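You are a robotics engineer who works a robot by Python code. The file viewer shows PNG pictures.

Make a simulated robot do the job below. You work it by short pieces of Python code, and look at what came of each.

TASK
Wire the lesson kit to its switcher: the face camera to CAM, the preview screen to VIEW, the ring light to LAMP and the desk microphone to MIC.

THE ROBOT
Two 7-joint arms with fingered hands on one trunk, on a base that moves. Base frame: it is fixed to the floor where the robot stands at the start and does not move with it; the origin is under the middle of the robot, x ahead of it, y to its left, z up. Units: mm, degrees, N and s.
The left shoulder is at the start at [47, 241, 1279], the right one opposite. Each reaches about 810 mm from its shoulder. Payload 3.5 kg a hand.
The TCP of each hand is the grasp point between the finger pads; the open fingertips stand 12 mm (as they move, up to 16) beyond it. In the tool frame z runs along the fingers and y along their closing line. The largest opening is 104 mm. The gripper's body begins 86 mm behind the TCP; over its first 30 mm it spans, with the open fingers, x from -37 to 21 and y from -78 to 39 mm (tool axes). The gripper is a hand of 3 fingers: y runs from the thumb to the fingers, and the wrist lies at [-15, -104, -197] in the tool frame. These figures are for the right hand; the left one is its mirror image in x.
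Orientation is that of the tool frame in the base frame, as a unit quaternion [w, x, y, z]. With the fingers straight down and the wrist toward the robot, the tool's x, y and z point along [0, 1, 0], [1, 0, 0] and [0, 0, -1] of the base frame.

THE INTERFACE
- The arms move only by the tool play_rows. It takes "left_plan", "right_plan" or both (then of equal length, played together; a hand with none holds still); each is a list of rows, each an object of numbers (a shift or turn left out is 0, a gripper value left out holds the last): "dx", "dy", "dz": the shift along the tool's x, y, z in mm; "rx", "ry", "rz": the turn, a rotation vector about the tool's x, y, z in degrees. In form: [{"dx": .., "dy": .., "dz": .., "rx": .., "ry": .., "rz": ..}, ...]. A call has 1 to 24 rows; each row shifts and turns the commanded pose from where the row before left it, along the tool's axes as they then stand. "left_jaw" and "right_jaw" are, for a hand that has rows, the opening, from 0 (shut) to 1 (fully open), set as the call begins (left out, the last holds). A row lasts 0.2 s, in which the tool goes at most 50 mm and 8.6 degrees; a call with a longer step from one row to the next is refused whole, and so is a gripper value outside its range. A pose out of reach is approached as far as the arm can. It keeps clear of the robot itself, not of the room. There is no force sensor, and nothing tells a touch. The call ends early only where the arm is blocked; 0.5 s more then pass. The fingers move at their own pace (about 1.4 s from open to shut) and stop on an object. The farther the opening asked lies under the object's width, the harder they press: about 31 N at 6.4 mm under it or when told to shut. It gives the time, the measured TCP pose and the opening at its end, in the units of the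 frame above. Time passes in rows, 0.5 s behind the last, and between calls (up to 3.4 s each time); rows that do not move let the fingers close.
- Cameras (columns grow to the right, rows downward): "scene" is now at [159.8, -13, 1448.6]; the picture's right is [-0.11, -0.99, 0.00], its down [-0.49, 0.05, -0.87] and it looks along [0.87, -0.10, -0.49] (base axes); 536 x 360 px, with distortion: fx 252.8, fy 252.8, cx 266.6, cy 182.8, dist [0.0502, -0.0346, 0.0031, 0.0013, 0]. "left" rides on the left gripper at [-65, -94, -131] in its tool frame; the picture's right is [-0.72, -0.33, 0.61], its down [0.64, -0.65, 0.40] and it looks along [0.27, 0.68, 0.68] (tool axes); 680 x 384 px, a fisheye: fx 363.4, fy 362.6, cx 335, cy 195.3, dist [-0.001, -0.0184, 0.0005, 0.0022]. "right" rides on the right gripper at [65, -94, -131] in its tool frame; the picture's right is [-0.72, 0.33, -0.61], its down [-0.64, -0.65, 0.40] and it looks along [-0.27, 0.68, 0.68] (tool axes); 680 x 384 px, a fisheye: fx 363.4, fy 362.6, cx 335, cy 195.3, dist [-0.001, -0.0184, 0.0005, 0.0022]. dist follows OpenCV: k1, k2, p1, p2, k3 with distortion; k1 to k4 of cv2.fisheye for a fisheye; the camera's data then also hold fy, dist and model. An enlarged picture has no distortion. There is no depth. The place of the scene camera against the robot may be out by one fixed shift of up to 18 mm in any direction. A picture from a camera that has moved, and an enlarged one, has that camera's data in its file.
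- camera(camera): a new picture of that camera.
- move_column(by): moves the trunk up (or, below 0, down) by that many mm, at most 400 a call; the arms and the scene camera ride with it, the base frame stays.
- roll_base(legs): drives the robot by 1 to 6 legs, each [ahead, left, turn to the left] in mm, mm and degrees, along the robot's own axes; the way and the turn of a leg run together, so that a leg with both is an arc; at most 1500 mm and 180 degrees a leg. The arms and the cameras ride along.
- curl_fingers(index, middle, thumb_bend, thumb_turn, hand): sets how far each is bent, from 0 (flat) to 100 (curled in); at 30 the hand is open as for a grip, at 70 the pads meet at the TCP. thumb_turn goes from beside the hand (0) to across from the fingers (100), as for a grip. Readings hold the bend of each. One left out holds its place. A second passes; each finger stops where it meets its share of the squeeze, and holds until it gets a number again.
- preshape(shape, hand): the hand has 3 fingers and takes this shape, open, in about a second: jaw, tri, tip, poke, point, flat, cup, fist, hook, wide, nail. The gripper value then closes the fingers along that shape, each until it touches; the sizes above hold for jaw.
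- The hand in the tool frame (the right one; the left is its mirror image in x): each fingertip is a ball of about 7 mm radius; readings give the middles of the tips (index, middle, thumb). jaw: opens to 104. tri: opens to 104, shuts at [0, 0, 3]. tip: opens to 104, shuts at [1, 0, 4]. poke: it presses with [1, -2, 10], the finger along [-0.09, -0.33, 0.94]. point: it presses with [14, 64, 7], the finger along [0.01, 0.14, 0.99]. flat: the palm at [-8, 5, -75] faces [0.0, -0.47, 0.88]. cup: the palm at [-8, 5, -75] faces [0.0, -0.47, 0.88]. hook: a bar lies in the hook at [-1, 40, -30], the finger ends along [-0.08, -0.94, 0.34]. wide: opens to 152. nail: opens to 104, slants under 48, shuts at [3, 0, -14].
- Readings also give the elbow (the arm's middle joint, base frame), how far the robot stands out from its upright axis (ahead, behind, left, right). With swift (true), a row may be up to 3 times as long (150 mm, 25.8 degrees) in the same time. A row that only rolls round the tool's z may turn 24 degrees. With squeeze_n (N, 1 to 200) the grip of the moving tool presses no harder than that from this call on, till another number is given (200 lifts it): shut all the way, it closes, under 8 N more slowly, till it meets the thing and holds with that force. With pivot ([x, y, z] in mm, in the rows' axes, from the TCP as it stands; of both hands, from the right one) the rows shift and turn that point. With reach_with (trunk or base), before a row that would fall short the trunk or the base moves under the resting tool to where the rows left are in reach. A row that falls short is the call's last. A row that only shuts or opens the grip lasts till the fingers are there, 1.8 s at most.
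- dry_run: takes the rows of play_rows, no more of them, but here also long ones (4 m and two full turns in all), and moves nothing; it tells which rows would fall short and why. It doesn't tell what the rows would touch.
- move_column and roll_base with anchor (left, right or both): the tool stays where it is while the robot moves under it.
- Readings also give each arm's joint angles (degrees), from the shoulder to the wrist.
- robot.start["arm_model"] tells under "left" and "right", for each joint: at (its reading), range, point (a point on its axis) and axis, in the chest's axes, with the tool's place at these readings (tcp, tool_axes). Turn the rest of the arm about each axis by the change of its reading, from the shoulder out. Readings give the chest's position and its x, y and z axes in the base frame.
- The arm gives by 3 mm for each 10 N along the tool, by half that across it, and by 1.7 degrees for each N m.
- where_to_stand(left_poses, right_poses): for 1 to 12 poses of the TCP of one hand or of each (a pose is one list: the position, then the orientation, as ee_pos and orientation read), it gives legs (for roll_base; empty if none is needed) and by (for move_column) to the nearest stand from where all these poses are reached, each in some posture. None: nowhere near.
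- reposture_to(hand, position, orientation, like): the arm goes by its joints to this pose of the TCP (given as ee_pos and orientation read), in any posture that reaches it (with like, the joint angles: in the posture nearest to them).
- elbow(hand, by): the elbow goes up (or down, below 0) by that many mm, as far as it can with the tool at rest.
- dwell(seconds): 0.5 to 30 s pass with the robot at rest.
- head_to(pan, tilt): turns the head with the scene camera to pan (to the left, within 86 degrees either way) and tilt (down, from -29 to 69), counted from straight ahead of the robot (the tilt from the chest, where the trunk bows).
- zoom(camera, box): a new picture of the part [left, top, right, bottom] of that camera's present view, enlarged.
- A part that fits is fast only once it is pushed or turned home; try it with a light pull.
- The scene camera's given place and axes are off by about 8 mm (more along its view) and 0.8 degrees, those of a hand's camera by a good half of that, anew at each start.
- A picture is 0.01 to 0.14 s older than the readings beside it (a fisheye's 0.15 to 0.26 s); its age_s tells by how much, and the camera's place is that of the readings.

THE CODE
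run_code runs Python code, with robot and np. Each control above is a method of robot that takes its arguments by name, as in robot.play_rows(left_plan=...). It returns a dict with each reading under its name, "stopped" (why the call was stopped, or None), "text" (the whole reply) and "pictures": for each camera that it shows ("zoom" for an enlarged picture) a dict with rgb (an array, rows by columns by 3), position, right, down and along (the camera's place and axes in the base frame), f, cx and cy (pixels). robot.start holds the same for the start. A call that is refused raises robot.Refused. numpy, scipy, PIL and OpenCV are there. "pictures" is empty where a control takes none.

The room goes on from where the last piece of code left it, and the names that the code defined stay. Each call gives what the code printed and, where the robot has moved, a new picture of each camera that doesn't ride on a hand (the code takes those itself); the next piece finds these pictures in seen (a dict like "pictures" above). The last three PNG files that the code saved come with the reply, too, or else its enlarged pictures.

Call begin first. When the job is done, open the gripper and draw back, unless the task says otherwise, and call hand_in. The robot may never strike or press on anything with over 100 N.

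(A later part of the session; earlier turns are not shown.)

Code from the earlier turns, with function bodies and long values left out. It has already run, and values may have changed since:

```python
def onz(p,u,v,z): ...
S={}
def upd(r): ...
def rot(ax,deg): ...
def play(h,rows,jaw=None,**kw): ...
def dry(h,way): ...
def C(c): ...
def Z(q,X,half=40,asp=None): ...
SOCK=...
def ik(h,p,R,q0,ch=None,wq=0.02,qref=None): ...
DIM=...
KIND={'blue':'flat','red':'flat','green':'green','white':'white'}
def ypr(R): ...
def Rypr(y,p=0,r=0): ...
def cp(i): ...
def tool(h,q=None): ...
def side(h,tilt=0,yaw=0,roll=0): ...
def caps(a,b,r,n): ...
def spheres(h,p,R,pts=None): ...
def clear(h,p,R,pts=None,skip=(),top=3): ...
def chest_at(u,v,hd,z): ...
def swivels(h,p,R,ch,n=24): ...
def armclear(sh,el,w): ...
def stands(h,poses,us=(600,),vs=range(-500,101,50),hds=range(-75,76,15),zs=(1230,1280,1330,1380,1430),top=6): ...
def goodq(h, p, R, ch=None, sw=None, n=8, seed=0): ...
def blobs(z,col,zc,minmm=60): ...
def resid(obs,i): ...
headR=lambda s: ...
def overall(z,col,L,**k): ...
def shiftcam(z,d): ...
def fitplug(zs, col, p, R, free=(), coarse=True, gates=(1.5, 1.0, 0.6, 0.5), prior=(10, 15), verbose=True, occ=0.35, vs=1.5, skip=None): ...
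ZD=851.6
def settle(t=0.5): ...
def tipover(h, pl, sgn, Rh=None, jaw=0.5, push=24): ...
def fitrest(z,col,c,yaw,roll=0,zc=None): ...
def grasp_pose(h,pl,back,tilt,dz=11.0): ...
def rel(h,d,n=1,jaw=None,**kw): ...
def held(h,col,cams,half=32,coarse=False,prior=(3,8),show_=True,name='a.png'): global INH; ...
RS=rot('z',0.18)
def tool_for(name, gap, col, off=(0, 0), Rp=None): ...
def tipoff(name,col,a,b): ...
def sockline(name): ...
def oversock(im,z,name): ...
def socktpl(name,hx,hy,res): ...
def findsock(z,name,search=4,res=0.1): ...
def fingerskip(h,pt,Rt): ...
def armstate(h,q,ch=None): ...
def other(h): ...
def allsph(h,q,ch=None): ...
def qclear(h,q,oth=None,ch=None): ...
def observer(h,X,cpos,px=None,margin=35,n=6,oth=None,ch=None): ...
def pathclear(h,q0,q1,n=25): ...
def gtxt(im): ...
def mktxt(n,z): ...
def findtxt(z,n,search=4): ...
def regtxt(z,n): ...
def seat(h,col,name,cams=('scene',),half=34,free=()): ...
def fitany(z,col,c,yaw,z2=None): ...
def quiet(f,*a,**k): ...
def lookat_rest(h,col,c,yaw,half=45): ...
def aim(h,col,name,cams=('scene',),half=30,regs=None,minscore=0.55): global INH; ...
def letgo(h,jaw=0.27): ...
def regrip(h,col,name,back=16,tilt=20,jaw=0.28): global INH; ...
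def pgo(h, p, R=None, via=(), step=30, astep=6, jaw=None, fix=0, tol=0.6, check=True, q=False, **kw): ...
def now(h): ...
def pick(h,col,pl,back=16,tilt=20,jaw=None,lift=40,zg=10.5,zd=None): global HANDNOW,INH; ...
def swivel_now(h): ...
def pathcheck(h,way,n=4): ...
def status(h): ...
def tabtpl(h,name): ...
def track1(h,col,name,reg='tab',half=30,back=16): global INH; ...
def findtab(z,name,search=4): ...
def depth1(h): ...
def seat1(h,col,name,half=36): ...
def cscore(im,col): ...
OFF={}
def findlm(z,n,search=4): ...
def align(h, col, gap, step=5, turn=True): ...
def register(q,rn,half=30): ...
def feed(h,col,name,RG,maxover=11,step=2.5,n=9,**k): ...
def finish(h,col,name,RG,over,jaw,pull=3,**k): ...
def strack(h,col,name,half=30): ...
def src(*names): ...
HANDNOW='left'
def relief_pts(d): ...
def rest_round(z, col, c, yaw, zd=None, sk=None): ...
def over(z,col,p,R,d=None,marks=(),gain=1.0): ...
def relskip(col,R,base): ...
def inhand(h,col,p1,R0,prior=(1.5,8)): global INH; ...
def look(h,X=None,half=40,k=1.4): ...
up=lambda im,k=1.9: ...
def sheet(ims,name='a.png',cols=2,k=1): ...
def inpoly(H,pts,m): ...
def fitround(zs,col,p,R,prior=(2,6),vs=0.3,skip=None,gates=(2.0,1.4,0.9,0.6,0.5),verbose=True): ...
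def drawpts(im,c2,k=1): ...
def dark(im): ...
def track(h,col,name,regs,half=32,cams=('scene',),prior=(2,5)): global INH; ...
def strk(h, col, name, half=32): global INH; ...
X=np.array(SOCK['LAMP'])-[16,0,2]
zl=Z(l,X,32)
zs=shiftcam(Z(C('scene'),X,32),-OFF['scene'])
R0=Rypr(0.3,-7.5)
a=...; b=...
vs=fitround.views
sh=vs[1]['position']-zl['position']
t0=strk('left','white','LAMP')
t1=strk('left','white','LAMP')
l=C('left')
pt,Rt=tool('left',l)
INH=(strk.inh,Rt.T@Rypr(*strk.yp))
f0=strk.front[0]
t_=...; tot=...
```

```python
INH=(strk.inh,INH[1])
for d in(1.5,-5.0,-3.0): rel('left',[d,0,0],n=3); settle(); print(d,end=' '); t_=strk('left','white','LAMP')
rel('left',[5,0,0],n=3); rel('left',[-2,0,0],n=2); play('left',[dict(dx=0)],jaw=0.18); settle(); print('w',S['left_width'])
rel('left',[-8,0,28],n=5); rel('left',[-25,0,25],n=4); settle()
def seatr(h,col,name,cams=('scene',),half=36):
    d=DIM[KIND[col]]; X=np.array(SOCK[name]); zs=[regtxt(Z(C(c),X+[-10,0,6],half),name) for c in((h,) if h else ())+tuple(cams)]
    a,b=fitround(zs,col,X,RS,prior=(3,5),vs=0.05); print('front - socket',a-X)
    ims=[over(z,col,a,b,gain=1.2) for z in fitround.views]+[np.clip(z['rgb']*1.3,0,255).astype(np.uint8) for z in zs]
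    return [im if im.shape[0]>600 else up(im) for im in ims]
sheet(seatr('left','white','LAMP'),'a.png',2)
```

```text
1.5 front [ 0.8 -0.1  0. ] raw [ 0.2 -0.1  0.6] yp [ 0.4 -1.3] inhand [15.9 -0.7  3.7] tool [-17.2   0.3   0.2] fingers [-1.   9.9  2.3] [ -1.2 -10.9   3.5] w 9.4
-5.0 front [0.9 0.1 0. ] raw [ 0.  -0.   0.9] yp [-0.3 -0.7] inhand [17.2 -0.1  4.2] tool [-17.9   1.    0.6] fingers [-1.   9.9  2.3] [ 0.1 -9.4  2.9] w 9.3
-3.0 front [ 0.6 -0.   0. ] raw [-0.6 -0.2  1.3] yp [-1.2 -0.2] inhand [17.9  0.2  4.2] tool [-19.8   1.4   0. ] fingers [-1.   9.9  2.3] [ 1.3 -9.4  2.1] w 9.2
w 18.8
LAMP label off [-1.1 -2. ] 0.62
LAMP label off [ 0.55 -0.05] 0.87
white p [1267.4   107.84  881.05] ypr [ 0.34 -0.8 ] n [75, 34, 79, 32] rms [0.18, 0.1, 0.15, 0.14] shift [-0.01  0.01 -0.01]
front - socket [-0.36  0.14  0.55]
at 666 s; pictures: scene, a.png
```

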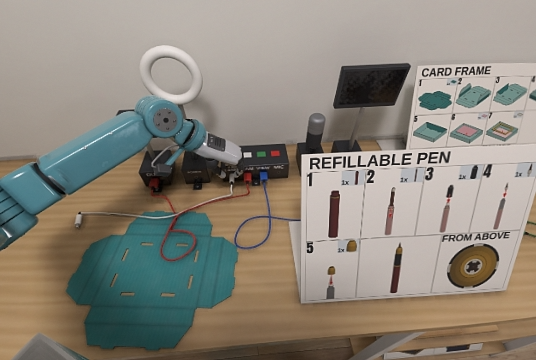

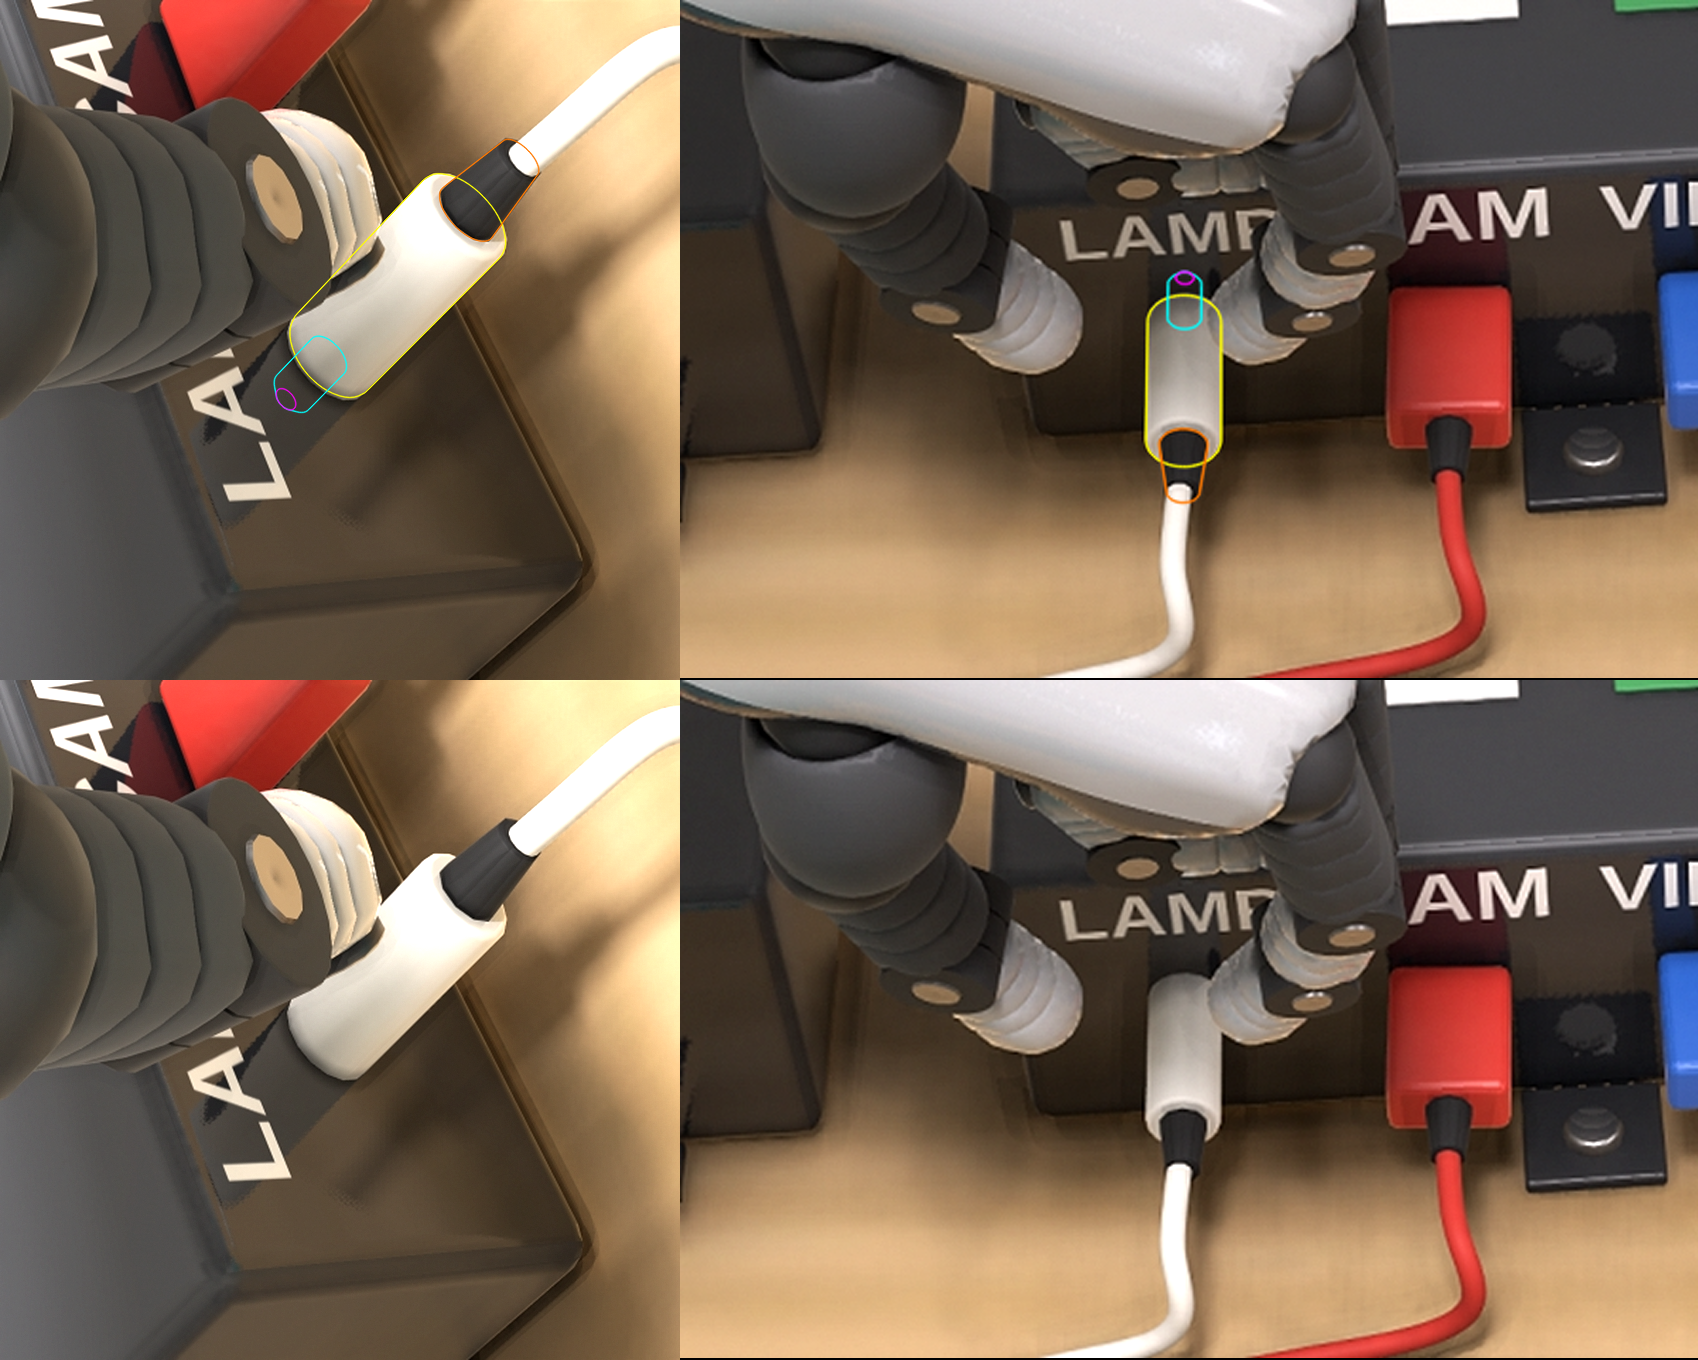

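```python
q=C('scene'); X=onz(q,79,219,857.6); print(X); z=shiftcam(Z(q,X,45),-OFF['scene']); bl=blobs(z,'white',857.6); print(bl)
WB=rest_round(z,'white',bl[0][0],190)
sheet([up(over(z,'white',*WB))],'a.png',1)
g,Rh=grasp_pose('left',WB,18,20,10.0); print(g)
way=[(np.array([1170,140,975.]),side('left',10,20)),(np.array([1150,300,960.]),side('left',5,70)),(np.array([1140,420,930.]),side('left',8,130)),(g+[0,0,25],Rh)]
pathcheck('left',way,2); print(dry('left',way+[(g,Rh)]))
```

```text
[1168.39  487.81  857.6 ]
[(array([1230.82,  577.45,  857.6 ]), np.float64(109.38934432405655)), (array([1164.83,  487.21,  857.6 ]), np.float64(17.90755831767737)), (array([1108.5 ,  401.25,  857.6 ]), np.float64(98.13433121526913))]
white rest [1221.53  587.11  857.6 ] 137.0
[1235.62  573.97  861.6 ]
[1195.  125.  954.] [(92, 'ring', 'palm'), (93, 'ring', 'flange')] L 385 [114, 114, 116, 119, 124, 124, 96]
[1170.  140.  975.] [(104, 'ring', 'palm'), (122, 'ring', 'flange')] L 345 [147, 147, 148, 152, 156, 119, 89]
[1160.  220.  968.] [(99, 'lens', 'palm'), (103, 'pole', 'palm')] L 309 [182, 186, 190, 188, 186, 108, 78]
[1150.  300.  960.] [(65, 'lens', 'palm'), (93, 'facecam', 'palm')] L 295 [208, 211, 212, 212, 189, 108, 75]
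[1145.  360.  945.] [(73, 'lens', 'palm'), (98, 'facecam', 'palm')] L 296 [205, 208, 210, 212, 185, 109, 76]
[1140.  420.  930.] [(112, 'lens', 'palm'), (123, 'lens', 'cam')] L 325 [178, 182, 185, 187, 181, 106, 75]
[1188.  497.  908.] [(58, 'lens', 'cam'), (84, 'facecam', 'cam')] L 409 [125, 132, 136, 138, 135, 115, 90]
[1236.  574.  887.] [(54, 'facecam', 'cam'), (64, 'lens', 'cam')] L 498 [102, 110, 115, 116, 112, 106, 98]
every row is in reach
left fingertips at the last pose, as now bent (base frame): [[1352.0, 258.0, 857.0], [1339.0, 239.0, 909.0], [1323.0, 239.0, 858.0]]
at 666 s; pictures: scene, a.png
```

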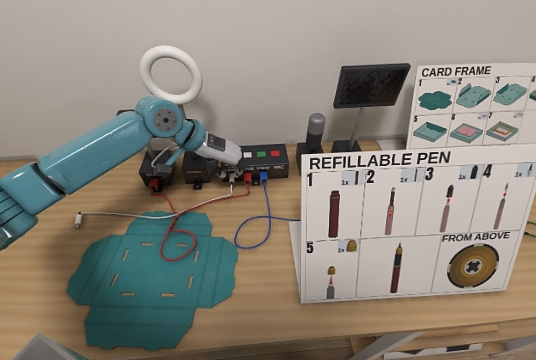

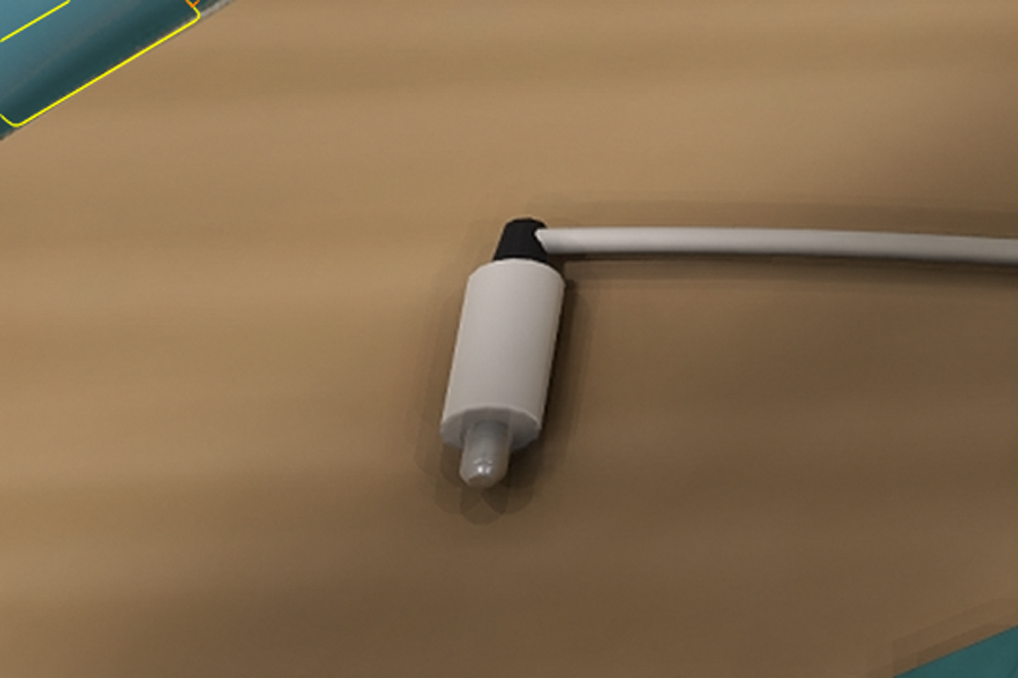

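```python
WB=rest_round(z,'white',bl[1][0],198)
sheet([up(over(z,'white',*WB))],'a.png',1)
for tilt in(20,24):
  for dyaw in(0,-12):
    g,Rh=grasp_pose('left',WB,17,tilt,10.0); Rh=rot('z',dyaw)@Rh
    for dz in(0,25):
        q_,e,pts=ik('left',g+[0,0,dz],Rh,[8,56,32,43,7,-105,88]); print(tilt,dyaw,dz,q_.round(),round(e,1),clear('left',g+[0,0,dz],Rh,pts,skip=('thumb','fing')))
```

```text
white rest [1152.26  484.11  857.6 ] -165.9
20 0 0 [  20.   55.  -12.   62.   31. -113.  108.] 0.0 [(13, 'facecam', 'wrist'), (17, 'lens', 'wrist'), (37, 'lens', 'fore')]
20 0 25 [  22.   63.  -21.   67.   44. -113.  114.] 0.0 [(16, 'facecam', 'wrist'), (23, 'lens', 'wrist'), (41, 'facecam', 'cam')]
20 -12 0 [  13.   50.   -0.   71.   18. -113.   96.] 0.0 [(13, 'lens', 'wrist'), (22, 'facecam', 'cam'), (22, 'facecam', 'wrist')]
20 -12 25 [  13.   60.  -10.   75.   33. -113.  104.] 0.0 [(14, 'facecam', 'cam'), (18, 'lens', 'wrist'), (24, 'facecam', 'wrist')]
24 0 0 [  26.   55.  -17.   56.   32. -113.  104.] 0.0 [(8, 'facecam', 'wrist'), (19, 'lens', 'wrist'), (32, 'lens', 'fore')]
24 0 25 [  29.   62.  -29.   61.   46. -113.  110.] 0.0 [(9, 'facecam', 'wrist'), (23, 'lens', 'wrist'), (36, 'facecam', 'flange')]
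24 -12 0 [  18.   52.   -8.   66.   22. -113.   95.] 0.0 [(7, 'lens', 'wrist'), (10, 'facecam', 'wrist'), (28, 'facecam', 'cam')]
24 -12 25 [  19.   61.  -19.   70.   37. -113.  102.] 0.0 [(11, 'facecam', 'wrist'), (11, 'lens', 'wrist'), (15, 'facecam', 'cam')]
at 666 s; pictures: a.png
```

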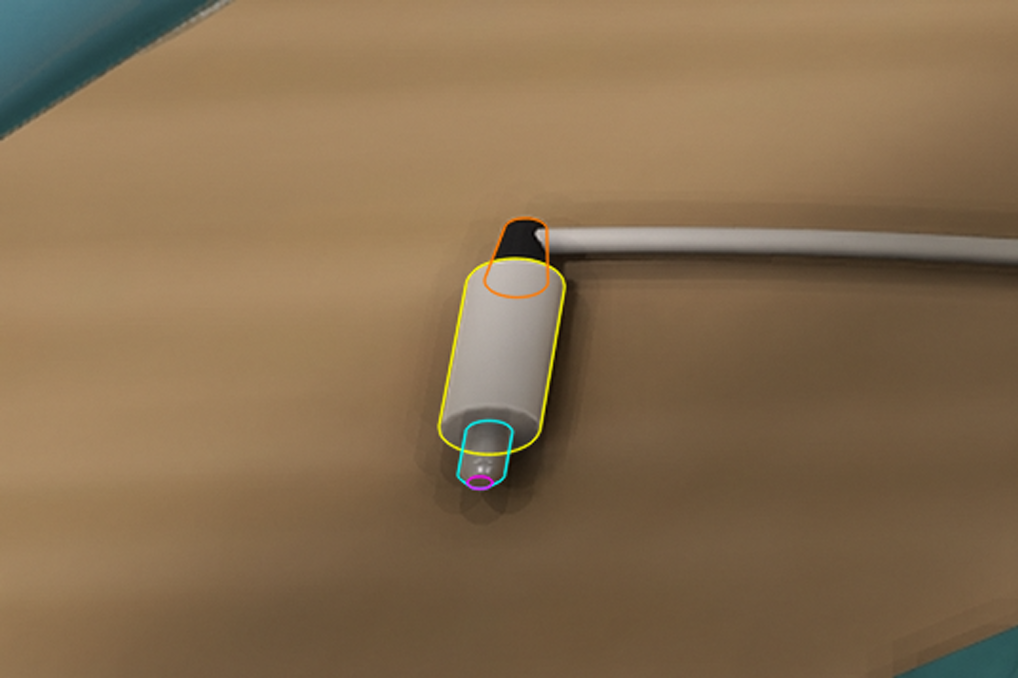

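```python
g,Rh=grasp_pose('left',WB,15,3,10.0); Rh=rot('z',-6)@Rh
way=[(np.array([1170,140,975.]),side('left',10,20)),(np.array([1140,300,960.]),side('left',5,70)),(np.array([1120,440,930.]),side('left',3,130)),(np.array([1135,490,900.]),Rh),(g+[0,0,22],Rh)]
pathcheck('left',way,2); print(dry('left',way+[(g,Rh)]))
q_,e,pts=ik('left',g,Rh,[8,56,32,43,7,-105,88]); print(q_.round(),clear('left',g,Rh,pts,skip=('thumb','fing')))
```

```text
[1195.  125.  954.] [(92, 'ring', 'palm'), (93, 'ring', 'flange')] L 385 [114, 114, 116, 119, 124, 124, 96]
[1170.  140.  975.] [(104, 'ring', 'palm'), (122, 'ring', 'flange')] L 345 [147, 147, 148, 152, 156, 119, 89]
[1155.  220.  968.] [(103, 'lens', 'palm'), (108, 'pole', 'palm')] L 305 [187, 190, 194, 192, 190, 107, 77]
[1140.  300.  960.] [(75, 'lens', 'palm'), (103, 'facecam', 'palm')] L 286 [216, 218, 220, 220, 189, 109, 75]
[1130.  370.  945.] [(93, 'lens', 'palm'), (116, 'facecam', 'palm')] L 285 [220, 225, 230, 227, 190, 117, 78]
[1120.  440.  930.] [(138, 'desk', 'palm'), (148, 'lens', 'palm')] L 309 [207, 214, 220, 223, 189, 117, 77]
[1128.  465.  915.] [(78, 'lens', 'cam'), (106, 'facecam', 'cam')] L 353 [160, 165, 170, 172, 172, 107, 76]
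[1135.  490.  900.] [(52, 'lens', 'cam'), (56, 'facecam', 'cam')] L 415 [110, 116, 120, 121, 120, 115, 90]
[1151.  489.  892.] [(43, 'facecam', 'cam'), (45, 'lens', 'cam')] L 432 [93, 99, 103, 105, 103, 99, 93]
[1167.  488.  884.] [(31, 'facecam', 'cam'), (41, 'lens', 'cam')] L 449 [77, 82, 87, 88, 87, 83, 77]
every row is in reach
left fingertips at the last pose, as now bent (base frame): [[1252.0, 198.0, 857.0], [1243.0, 178.0, 910.0], [1248.0, 165.0, 858.0]]
[   2.   38.   20.   88.    0. -111.  100.] [(31, 'facecam', 'cam'), (41, 'lens', 'cam'), (50, 'lens', 'wrist')]
at 666 s; pictures: scene
```

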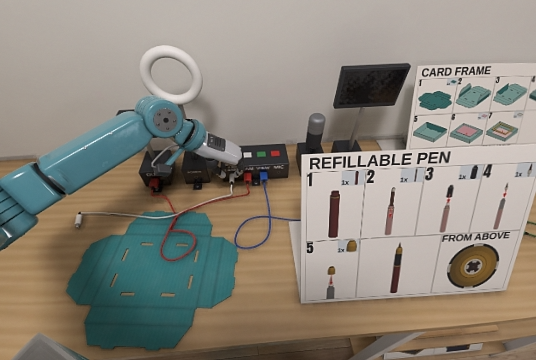

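```python
g,Rh=grasp_pose('left',WB,15,-10,10.0); Rh=rot('z',-4)@Rh
q_,e,pts=ik('left',g,Rh,[8,56,32,43,7,-105,88]); cl=clear('left',g,Rh,pts,skip=('thumb','fing')); print(q_.round(),cl)
way=[(np.array([1170,140,975.]),side('left',10,20)),(np.array([1145,300,960.]),side('left',3,70)),(np.array([1135,440,925.]),side('left',-4,130)),(np.array([1145,490,895.]),Rh),(g+[0,0,24],Rh)]
pathcheck('left',way,2)
if cl[0][0]>45:
    pgo('left',way[-1][0],Rh,via=way[:-1],step=22,astep=6,jaw=0.23); status('left')
    l=C('left'); pt,Rt=tool('left',l); a1=Z(l,g,40); r1=fitround([a1],'white',*WB,prior=(1.2,3),skip=fingerskip('left',pt,Rt))
    sheet([over(a1,'white',*r1)]+look('left'),'a.png',1)
```

```text
[  -6.   33.   25.   97.   -5. -104.  109.] [(47, 'lens', 'cam'), (53, 'facecam', 'cam'), (67, 'desk', 'palm')]
[1195.  125.  954.] [(92, 'ring', 'palm'), (93, 'ring', 'flange')] L 385 [114, 114, 116, 119, 124, 124, 96]
[1170.  140.  975.] [(104, 'ring', 'palm'), (122, 'ring', 'flange')] L 345 [147, 147, 148, 152, 156, 119, 89]
[1158.  220.  968.] [(100, 'lens', 'palm'), (105, 'pole', 'palm')] L 309 [183, 187, 191, 188, 186, 108, 77]
[1145.  300.  960.] [(69, 'lens', 'palm'), (97, 'facecam', 'palm')] L 294 [210, 213, 215, 215, 189, 109, 75]
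[1140.  370.  942.] [(88, 'lens', 'palm'), (109, 'facecam', 'palm')] L 296 [215, 222, 227, 226, 191, 117, 77]
[1135.  440.  925.] [(132, 'desk', 'palm'), (148, 'lens', 'cam')] L 319 [209, 217, 224, 226, 191, 119, 77]
[1140.  465.  910.] [(89, 'lens', 'cam'), (116, 'desk', 'palm')] L 345 [172, 179, 185, 189, 178, 109, 75]
[1145.  490.  895.] [(62, 'lens', 'cam'), (73, 'facecam', 'cam')] L 393 [126, 133, 138, 142, 142, 106, 80]
[1156.  489.  890.] [(54, 'lens', 'cam'), (63, 'facecam', 'cam')] L 403 [115, 122, 127, 131, 131, 107, 82]
[1166.  488.  886.] [(47, 'lens', 'cam'), (53, 'facecam', 'cam')] L 414 [105, 111, 116, 120, 120, 108, 84]
left at [1167.29  490.03  884.68] err [-1.11 -2.42  0.92] [0.23 0.01 0.1 ] w 23.6 elbow [ 868.  391. 1012.] q [  -0.   26.   32.  100.  -14. -106.   97.]
clear [(49, 'lens', 'cam'), (54, 'facecam', 'cam'), (87, 'lens', 'wrist'), (90, 'desk', 'palm')] swivel 153
white p [1153.28  485.9   857.49] ypr [-164.88   -0.58] n [50, 32] rms [0.04, 0.09] shift []
at 675 s; pictures: scene, a.png
```

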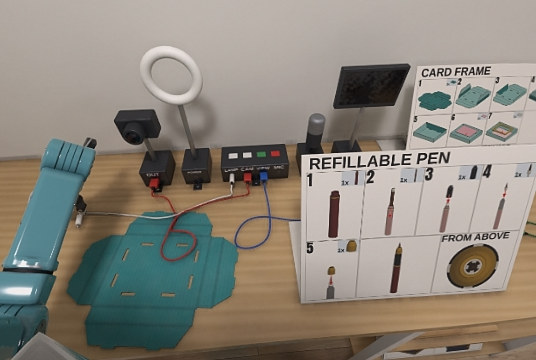

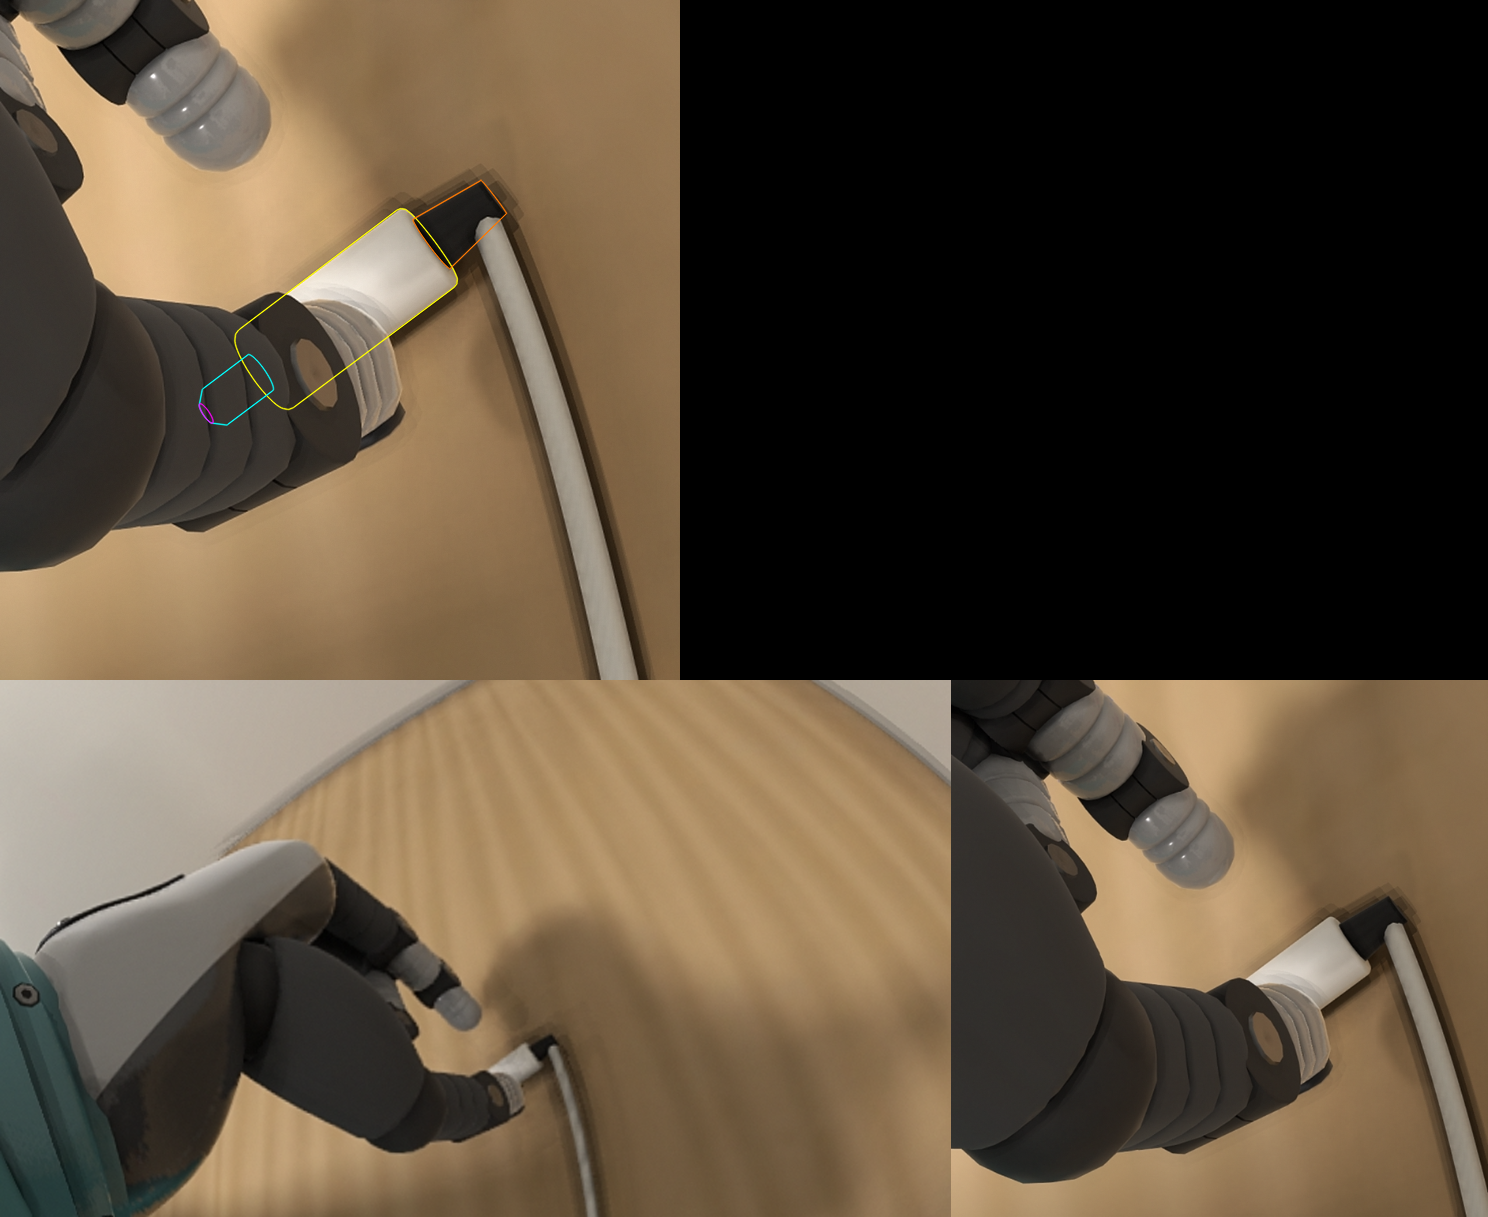

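```python
def pickr(h,col,pl,pt,back,Rh,zd=None,press=1.2,sq=6,lift=10):
    # pl, pt: plug and tool as seen in the same picture
    global INH,HANDNOW
    HANDNOW=h; zd=ZD if zd is None else zd; d=DIM[KIND[col]]; ax=Rypr(ypr(pl[1])[0])[:,0]
    g=pl[0]-ax*back-Rh[:,2]*3.7; g[2]=zd+10.5; dl=g-pt
    rel(h,[dl[0],dl[1],dl[2]*0.4],n=3); settle(); zn=now(h)[0][2]
    rel(h,[0,0,(dl[2]*0.6+g[2]-zn)/2-press],n=4); settle(); print('down',now(h)[0]-g,S[h+'_fingertips'])
    a0=Z(C(h),g,35)
    play(h,[dict(dx=0)],jaw=0.0,squeeze_n=sq); settle(1.5); print('w',S[h+'_width'],S[h+'_fingertips'])
    rel(h,[0,0,lift],n=4); settle(); print('w',S[h+'_width'],S[h+'_fingertips'])
    pt,Rt=tool(h); R0=Rypr(ypr(pl[1])[0]); l=C(h); a2=Z(l,pt,35); p1=pt+Rt@[0,0.8,3.7]+[0,0,d['D']/2-8.8]+R0[:,0]*back
    r_=fitround([a2],col,p1,R0,prior=(1.2,6),skip=fingerskip(h,pt,Rt),gates=(3,2,1.4,0.9,0.6))
    INH=(Rt.T@(r_[0]-pt),Rt.T@r_[1]); print('in hand',INH[0],'pinch',INH[0]-back*INH[1][:,0])
    sheet([a0['rgb'],over(a2,col,*r_)],'a.png',2)
pickr('left','white',r1,pt,15,Rh)
```

```text
down [-0.83 -1.81 -0.29] [[0.3, 18.6, 4.5], [9.2, -3.6, -48.7], [-0.5, -18.9, 3.0]]
w 6.5 [[-1.0, 9.7, 3.6], [8.3, -2.6, -58.3], [-0.2, -11.3, 2.7]]
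w 6.5 [[-1.0, 9.7, 3.6], [8.3, -2.6, -58.3], [-0.2, -11.3, 2.7]]
white p [1154.11  485.33  864.82] ypr [-167.07    1.4 ] n [38, 31] rms [0.09, 0.08] shift []
in hand [14.07 -1.01  3.83] pinch [-0.74 -0.21  6.06]
at 683 s; pictures: scene, a.png
```

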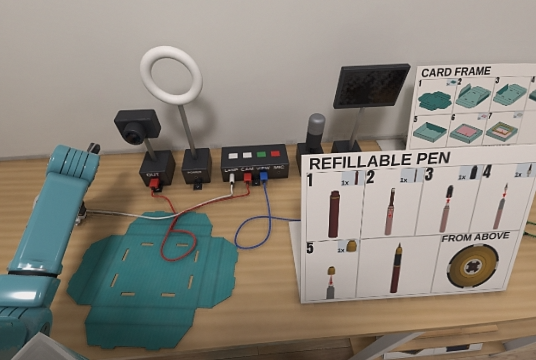

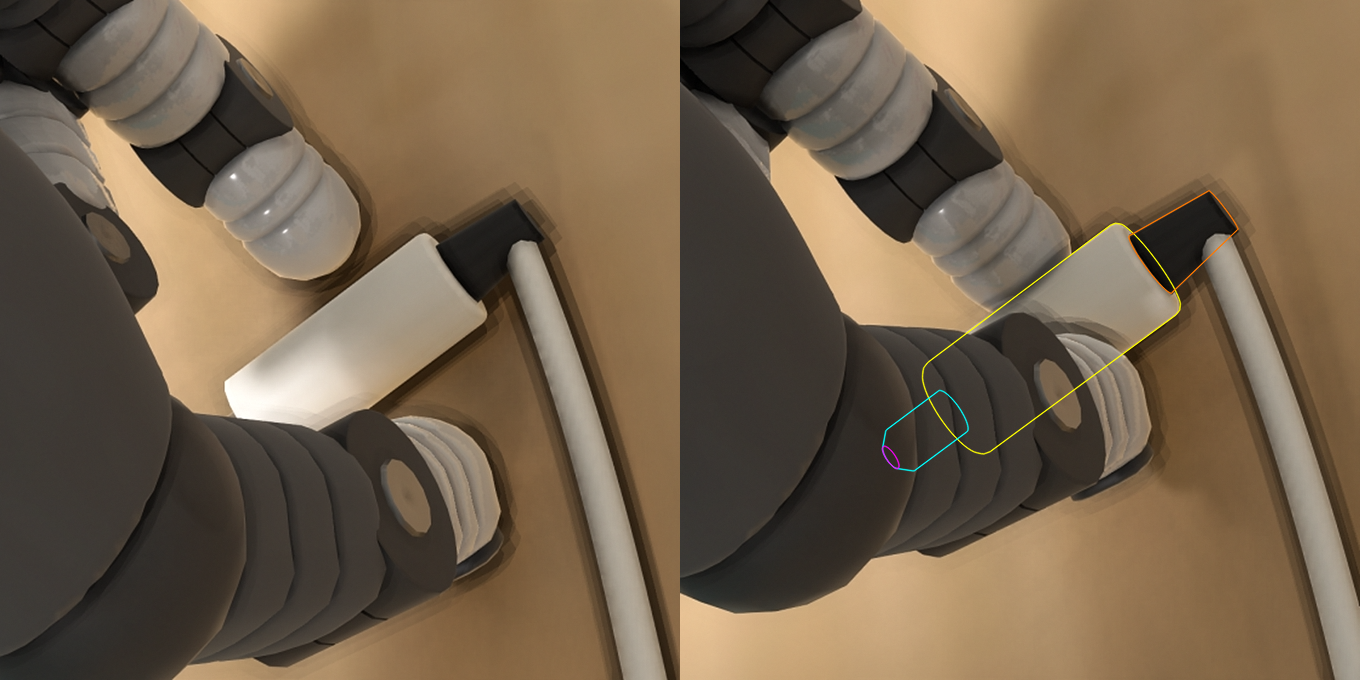

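```python
R1=side('left',-10,140); R2=side('left',-10,85)
way=[(np.array([1168,482,880.]),R1),(np.array([1180,470,874.]),R2)]
pathcheck('left',way,3)
pgo('left',way[-1][0],R2,via=way[:-1],step=10,astep=5); print(S['left_fingertips'])
zn=now('left')[0][2]; rel('left',[0,0,ZD+11.8-zn],n=4); settle(); play('left',[dict(dx=0)],jaw=0.23); settle()
rel('left',[0,0,24],n=3)
pgo('left',[1185,452,886],side('left',24,85),step=10,astep=5); status('left')
l=C('left'); pt,Rt=tool('left',l); a1=Z(l,[1180,470,858],40); bl=blobs(a1,'white',857.6); print(bl); bl.sort(key=lambda b:np.linalg.norm(b[0][:2]-[1180,470]))
r0=rest_round(a1,'white',bl[0][0],87); r1=fitround([a1],'white',*r0,prior=(1.0,3),skip=fingerskip('left',pt,Rt))
sheet([over(a1,'white',*r1)],'a.png',1)
```

```text
[1168.  485.  874.] [(55, 'lens', 'cam'), (72, 'facecam', 'cam')] L 401 [128, 136, 143, 148, 150, 106, 79]
[1168.  484.  877.] [(80, 'lens', 'cam'), (82, 'desk', 'palm')] L 386 [157, 166, 174, 179, 172, 109, 78]
[1168.  482.  880.] [(85, 'desk', 'palm'), (111, 'lens', 'cam')] L 382 [183, 194, 196, 186, 176, 115, 78]
[1172.  478.  878.] [(83, 'desk', 'palm'), (122, 'desk', 'flange')] L 393 [203, 202, 194, 184, 174, 117, 79]
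[1176.  474.  876.] [(81, 'desk', 'palm'), (120, 'desk', 'flange')] L 415 [202, 199, 192, 182, 173, 118, 84]
[1180.  470.  874.] [(79, 'desk', 'palm'), (118, 'desk', 'flange')] L 445 [199, 196, 190, 181, 171, 121, 94]
left at [1179.46  470.97  874.48] err [ 0.54 -0.97 -0.48] [-0.23  0.16 -0.15] w 6.4 elbow [ 812.  541. 1146.] q [-44.  51.  39.  92.  73. -38.   1.]
[[-1.0, 9.7, 3.6], [8.3, -2.6, -58.3], [-0.2, -11.3, 2.7]]
left at [1185.52  451.81  885.91] err [-0.52  0.19  0.09] [ 0.68  0.01 -0.1 ] w 21.9 elbow [ 836.  527. 1130.] q [-35.  53.  24. 111.  15. -62.  34.]
clear [(85, 'lens', 'palm'), (86, 'facecam', 'palm'), (87, 'cambox', 'palm'), (92, 'desk', 'palm')] swivel 101
[(array([1239.28,  479.25,  857.6 ]), np.float64(33.64527986330441)), (array([1179.25,  465.14,  857.6 ]), np.float64(60.13164864452813))]
white rest [1177.13  481.26  857.6 ] 94.4
white p [1177.15  482.12  857.09] ypr [95.41 -0.69] n [67, 32] rms [0.08, 0.11] shift []
at 695 s; pictures: scene, a.png
```

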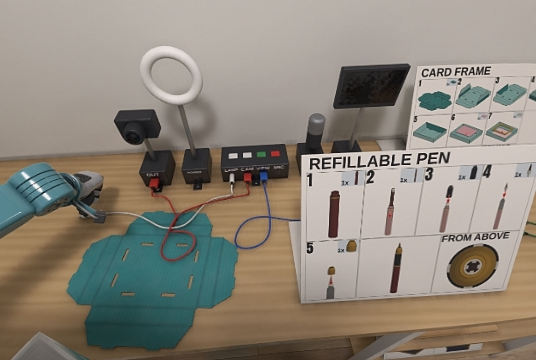

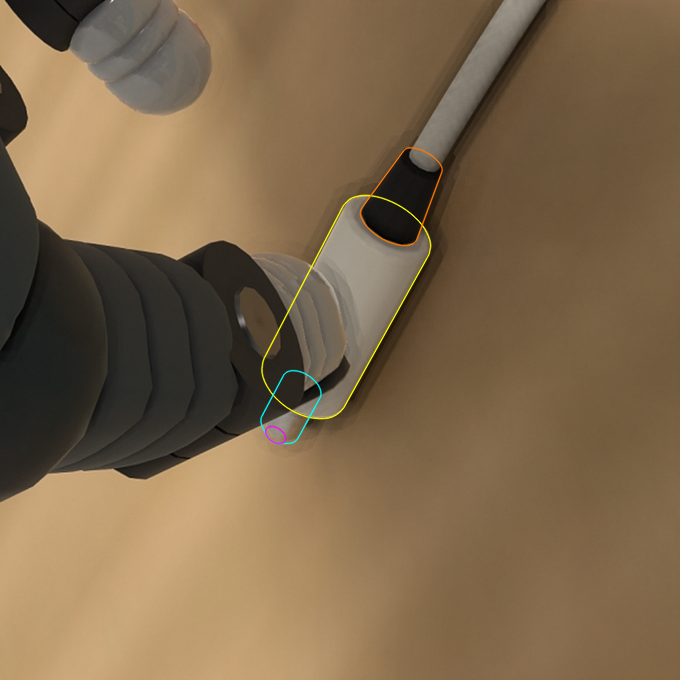

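```python
g,Rh=grasp_pose('left',r1,18,24,10.5)
pgo('left',g+[0,0,18],Rh,step=10,astep=5,q=True)
l=C('left'); pt,Rt=tool('left',l); a1=Z(l,g,40); r1=fitround([a1],'white',r1[0],r1[1],prior=(1.0,3),skip=fingerskip('left',pt,Rt),gates=(3,2,1.4,0.9,0.6))
r1=(r1[0]+(r1[0]-a1['position'])*((857.6-r1[0][2])/(r1[0][2]-a1['position'][2])),r1[1]); print(r1[0])
pickr('left','white',r1,pt,18,Rh)
```

```text
white p [1178.31  483.72  857.3 ] ypr [94.94  0.1 ] n [79, 32] rms [0.07, 0.12] shift []
[1178.09  483.34  857.6 ]
down [ 0.76 -0.1  -0.36] [[-0.3, 19.2, 3.9], [8.6, -4.8, -47.4], [0.4, -19.7, 1.6]]
w 5.5 [[-0.7, 9.9, 3.8], [8.6, -2.8, -57.4], [0.1, -11.7, 3.6]]
w 3.8 [[-0.8, 9.1, 4.7], [7.6, -2.5, -54.0], [-1.3, -13.0, 3.4]]
white p [1176.01  485.26  862.53] ypr [95.06  0.85] n [17, 32] rms [0.06, 0.11] shift []
in hand [15.55 -0.99 15.17] pinch [-0.73 -1.14  7.49]
at 704 s; pictures: scene, a.png
```

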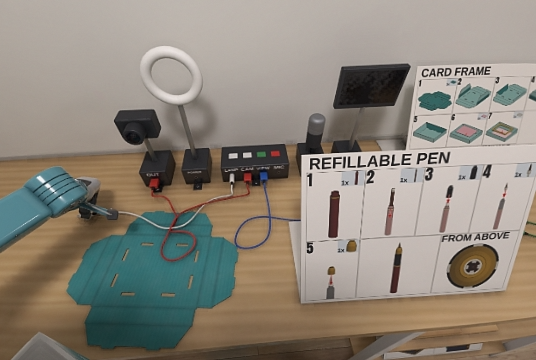

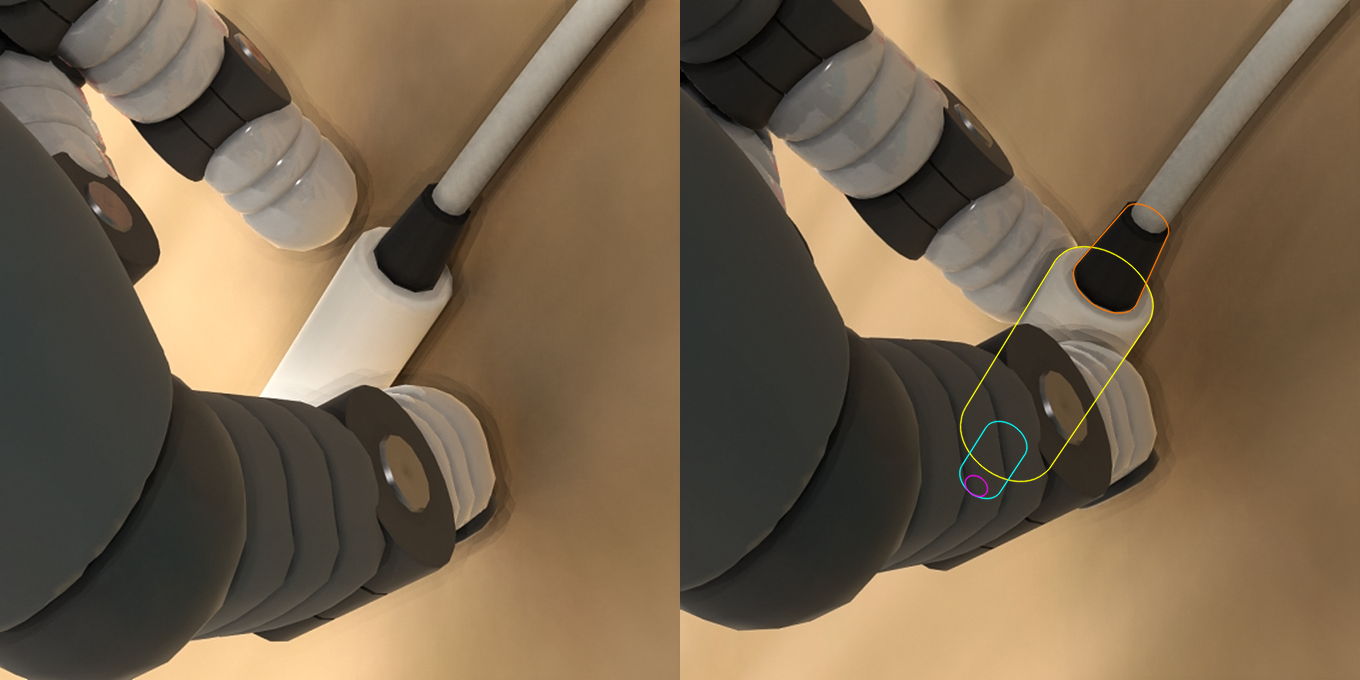

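```python
rel('left',[0,0,-6],n=3); play('left',[dict(dx=0)],jaw=0.23); settle(); rel('left',[0,0,30],n=3)
r=upd(robot.preshape(shape='nail',hand='left')); play('left',[dict(dx=0)],jaw=0.22); settle(); ft=np.array(S['left_fingertips']); print(ft)
l=C('left'); pt,Rt=tool('left',l); a1=Z(l,[1178,470,858],40); r0=rest_round(a1,'white',[1179,470],95); r1=fitround([a1],'white',*r0,prior=(0.7,3),skip=fingerskip('left',pt,Rt))
sheet([over(a1,'white',*r1)],'a.png',1)
```

```text
[[ -2.4  18.  -12.9]
 [  9.   -4.2 -46.7]
 [ -1.2 -19.3 -14.9]]
white rest [1173.49  482.79  857.6 ] 98.0
white p [1173.44  483.42  857.17] ypr [98.84 -0.55] n [94, 33] rms [0.07, 0.07] shift []
at 711 s; pictures: scene, a.png
```

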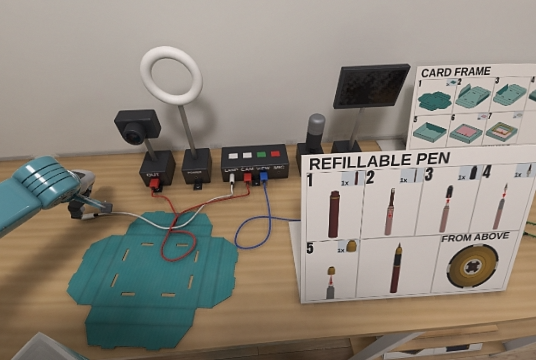

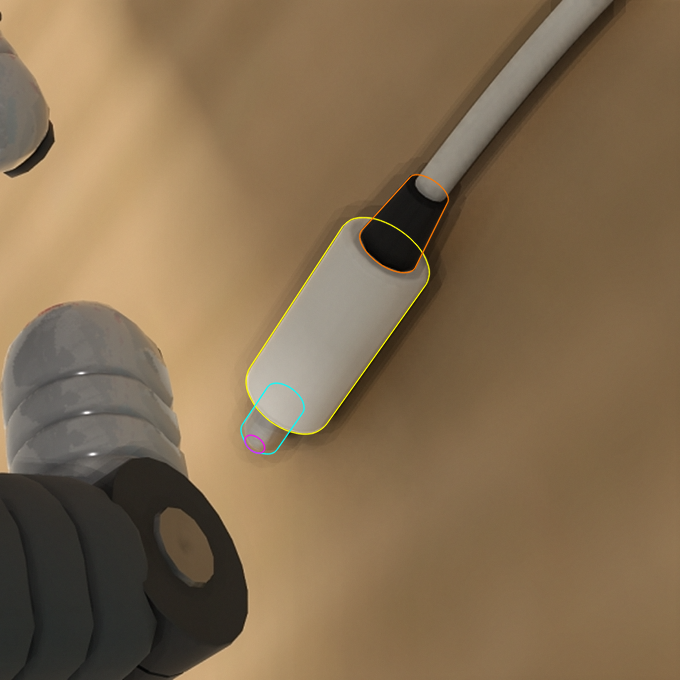

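```python
NP=np.array([-2.3,-0.4,-14.0])
for name in('POWER','MOUT','MIC'):
  for tilt in(15,20,24,28):
    Rh=side('left',tilt,0); g=np.array(SOCK[name])-[19,0,0]-Rh@NP; print(name,tilt,clear('left',g,Rh,skip=('thumb','fing'),top=4))
Rh=side('left',24,98); ax=Rypr(98.5)[:,0]; c=r0[0]-ax*18; c[2]=ZD+7; g=c-Rh@NP
pgo('left',g+[0,0,14],Rh,step=10,astep=5,q=True)
l=C('left'); pt,Rt=tool('left',l); a1=Z(l,c,35); r1=fitround([a1],'white',r1[0],r1[1],prior=(1.0,3),skip=None,gates=(3,2,1.4,0.9,0.6))
a=r1[0]+(r1[0]-a1['position'])*((857.6-r1[0][2])/(r1[0][2]-a1['position'][2])); c=a-ax*18; c[2]=ZD+7; dl=c-Rt@NP-pt; print(dl)
rel('left',[dl[0],dl[1],-8],n=3); settle()
for k in range(4):
    rel('left',[0,0,-1.8],n=2); settle(); p_,R_=now('left'); ft=np.array(S['left_fingertips']); print((p_+R_@ft[0])[2]-ZD,(p_+R_@ft[2])[2]-ZD,ft[0],ft[2])
sheet([over(a1,'white',*r1),Z(C('left'),c,35)['rgb']],'a.png',2)
```

```text
POWER 15 [(-2, 'lens', 'wrist'), (2, 'lens', 'flange'), (22, 'facecam', 'flange'), (22, 'lampbox', 'palm')]
POWER 20 [(12, 'lens', 'wrist'), (13, 'lens', 'flange'), (25, 'lampbox', 'palm'), (32, 'facecam', 'flange')]
POWER 24 [(22, 'lens', 'flange'), (24, 'lens', 'wrist'), (27, 'lampbox', 'palm'), (40, 'facecam', 'flange')]
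POWER 28 [(30, 'lampbox', 'palm'), (30, 'lens', 'flange'), (36, 'lens', 'wrist'), (47, 'lens', 'palm')]
MOUT 15 [(17, 'mic', 'palm'), (22, 'micbox', 'palm'), (28, 'mic', 'flange'), (47, 'scrbox', 'palm')]
MOUT 20 [(23, 'mic', 'palm'), (24, 'micbox', 'palm'), (37, 'mic', 'flange'), (49, 'scrbox', 'palm')]
MOUT 24 [(27, 'micbox', 'palm'), (28, 'mic', 'palm'), (44, 'mic', 'flange'), (50, 'scrbox', 'palm')]
MOUT 28 [(29, 'micbox', 'palm'), (33, 'mic', 'palm'), (52, 'mic', 'flange'), (52, 'scrbox', 'palm')]
MIC 15 [(21, 'switcher', 'palm'), (40, 'micbox', 'palm'), (45, 'mic', 'palm'), (60, 'ring', 'wrist')]
MIC 20 [(24, 'switcher', 'palm'), (42, 'micbox', 'palm'), (50, 'mic', 'palm'), (63, 'switcher', 'flange')]
MIC 24 [(27, 'switcher', 'palm'), (44, 'micbox', 'palm'), (53, 'mic', 'palm'), (66, 'switcher', 'flange')]
MIC 28 [(29, 'switcher', 'palm'), (46, 'micbox', 'palm'), (57, 'mic', 'palm'), (68, 'switcher', 'flange')]
white p [1174.99  484.01  856.94] ypr [98.76 -0.58] n [76, 31] rms [0.1, 0.08] shift []
[  0.91   0.79 -14.38]
10.646322642169366 12.950357440941389 [ -2.4  18.  -12.9] [ -1.2 -19.3 -14.9]
8.5649150005504 10.86553331263633 [ -2.4  18.  -12.9] [ -1.2 -19.3 -14.9]
6.993587490135042 9.309332831579354 [ -2.4  18.  -12.9] [ -1.2 -19.3 -14.9]
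5.812892372211763 8.11214384423863 [ -2.4  18.  -12.9] [ -1.2 -19.3 -14.9]
at 719 s; pictures: scene, a.png
```

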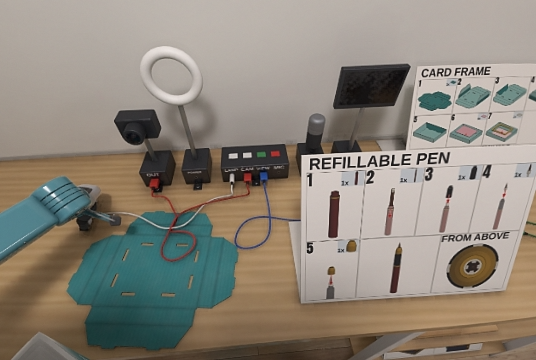

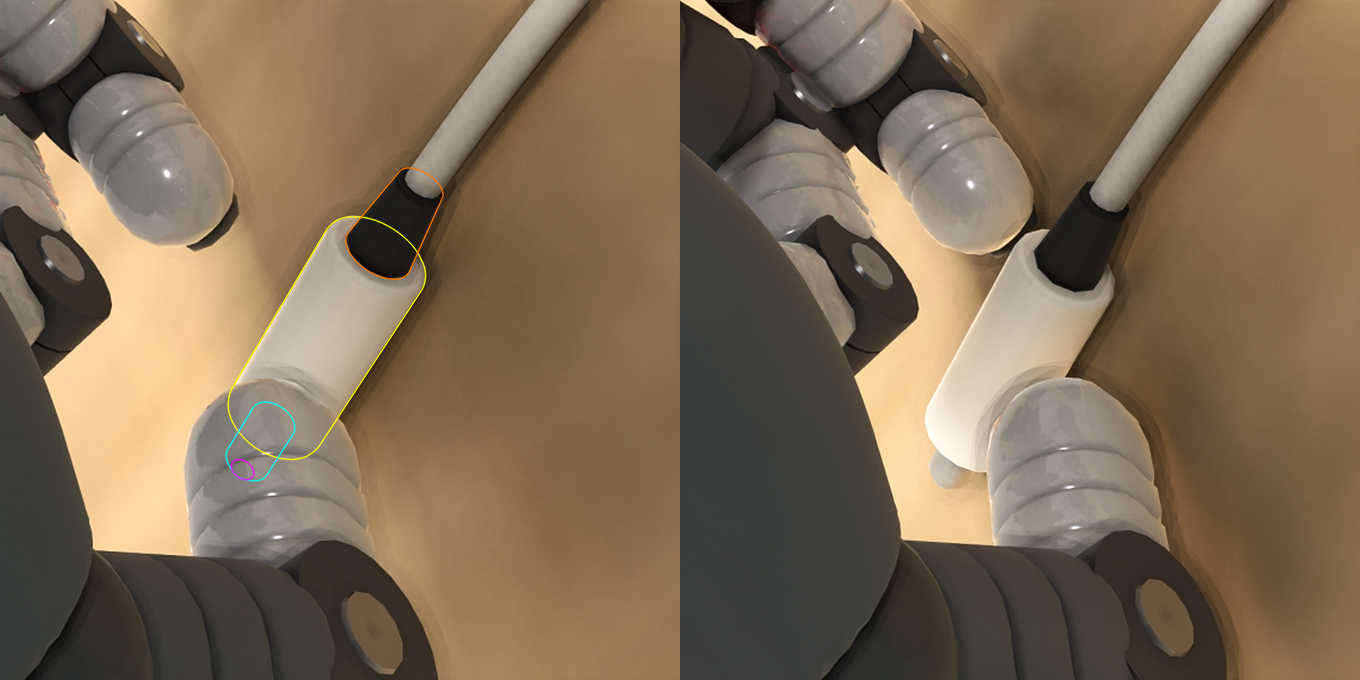

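```python
rel('left',[0,0,-1.0]); play('left',[dict(dx=0)],jaw=0.0,squeeze_n=5); settle(1.5); print(S['left_width'],S['left_fingertips'])
a0=Z(C('left'),c,35)
rel('left',[0,0,10],n=3); settle(); print(S['left_width'],S['left_fingertips'])
l=C('left'); pt,Rt=tool('left',l); a2=Z(l,pt+Rt@NP,35); R0=Rypr(98.5); p1=pt+Rt@NP+[0,0,-1.5]+R0[:,0]*18
r_=fitround([a2],'white',p1,R0,prior=(1.2,6),gates=(3,2,1.4,0.9,0.6)); INH=(Rt.T@(r_[0]-pt),Rt.T@r_[1]); print('in hand',INH[0],'pinch',INH[0]-18*INH[1][:,0])
sheet([a0['rgb'],over(a2,'white',*r_)],'a.png',2)
```

```text
7.4 [[-2.8, 10.4, -14.1], [8.7, -3.1, -54.1], [-1.9, -13.2, -15.3]]
7.4 [[-2.8, 10.4, -14.1], [8.7, -3.1, -54.1], [-1.9, -13.2, -15.3]]
white p [1173.43  485.14  866.57] ypr [100.46  -2.86] n [45, 33] rms [0.07, 0.13] shift []
in hand [15.52 -2.45 -4.89] pinch [ -1.21  -1.61 -11.47]
at 724 s; pictures: scene, a.png
```

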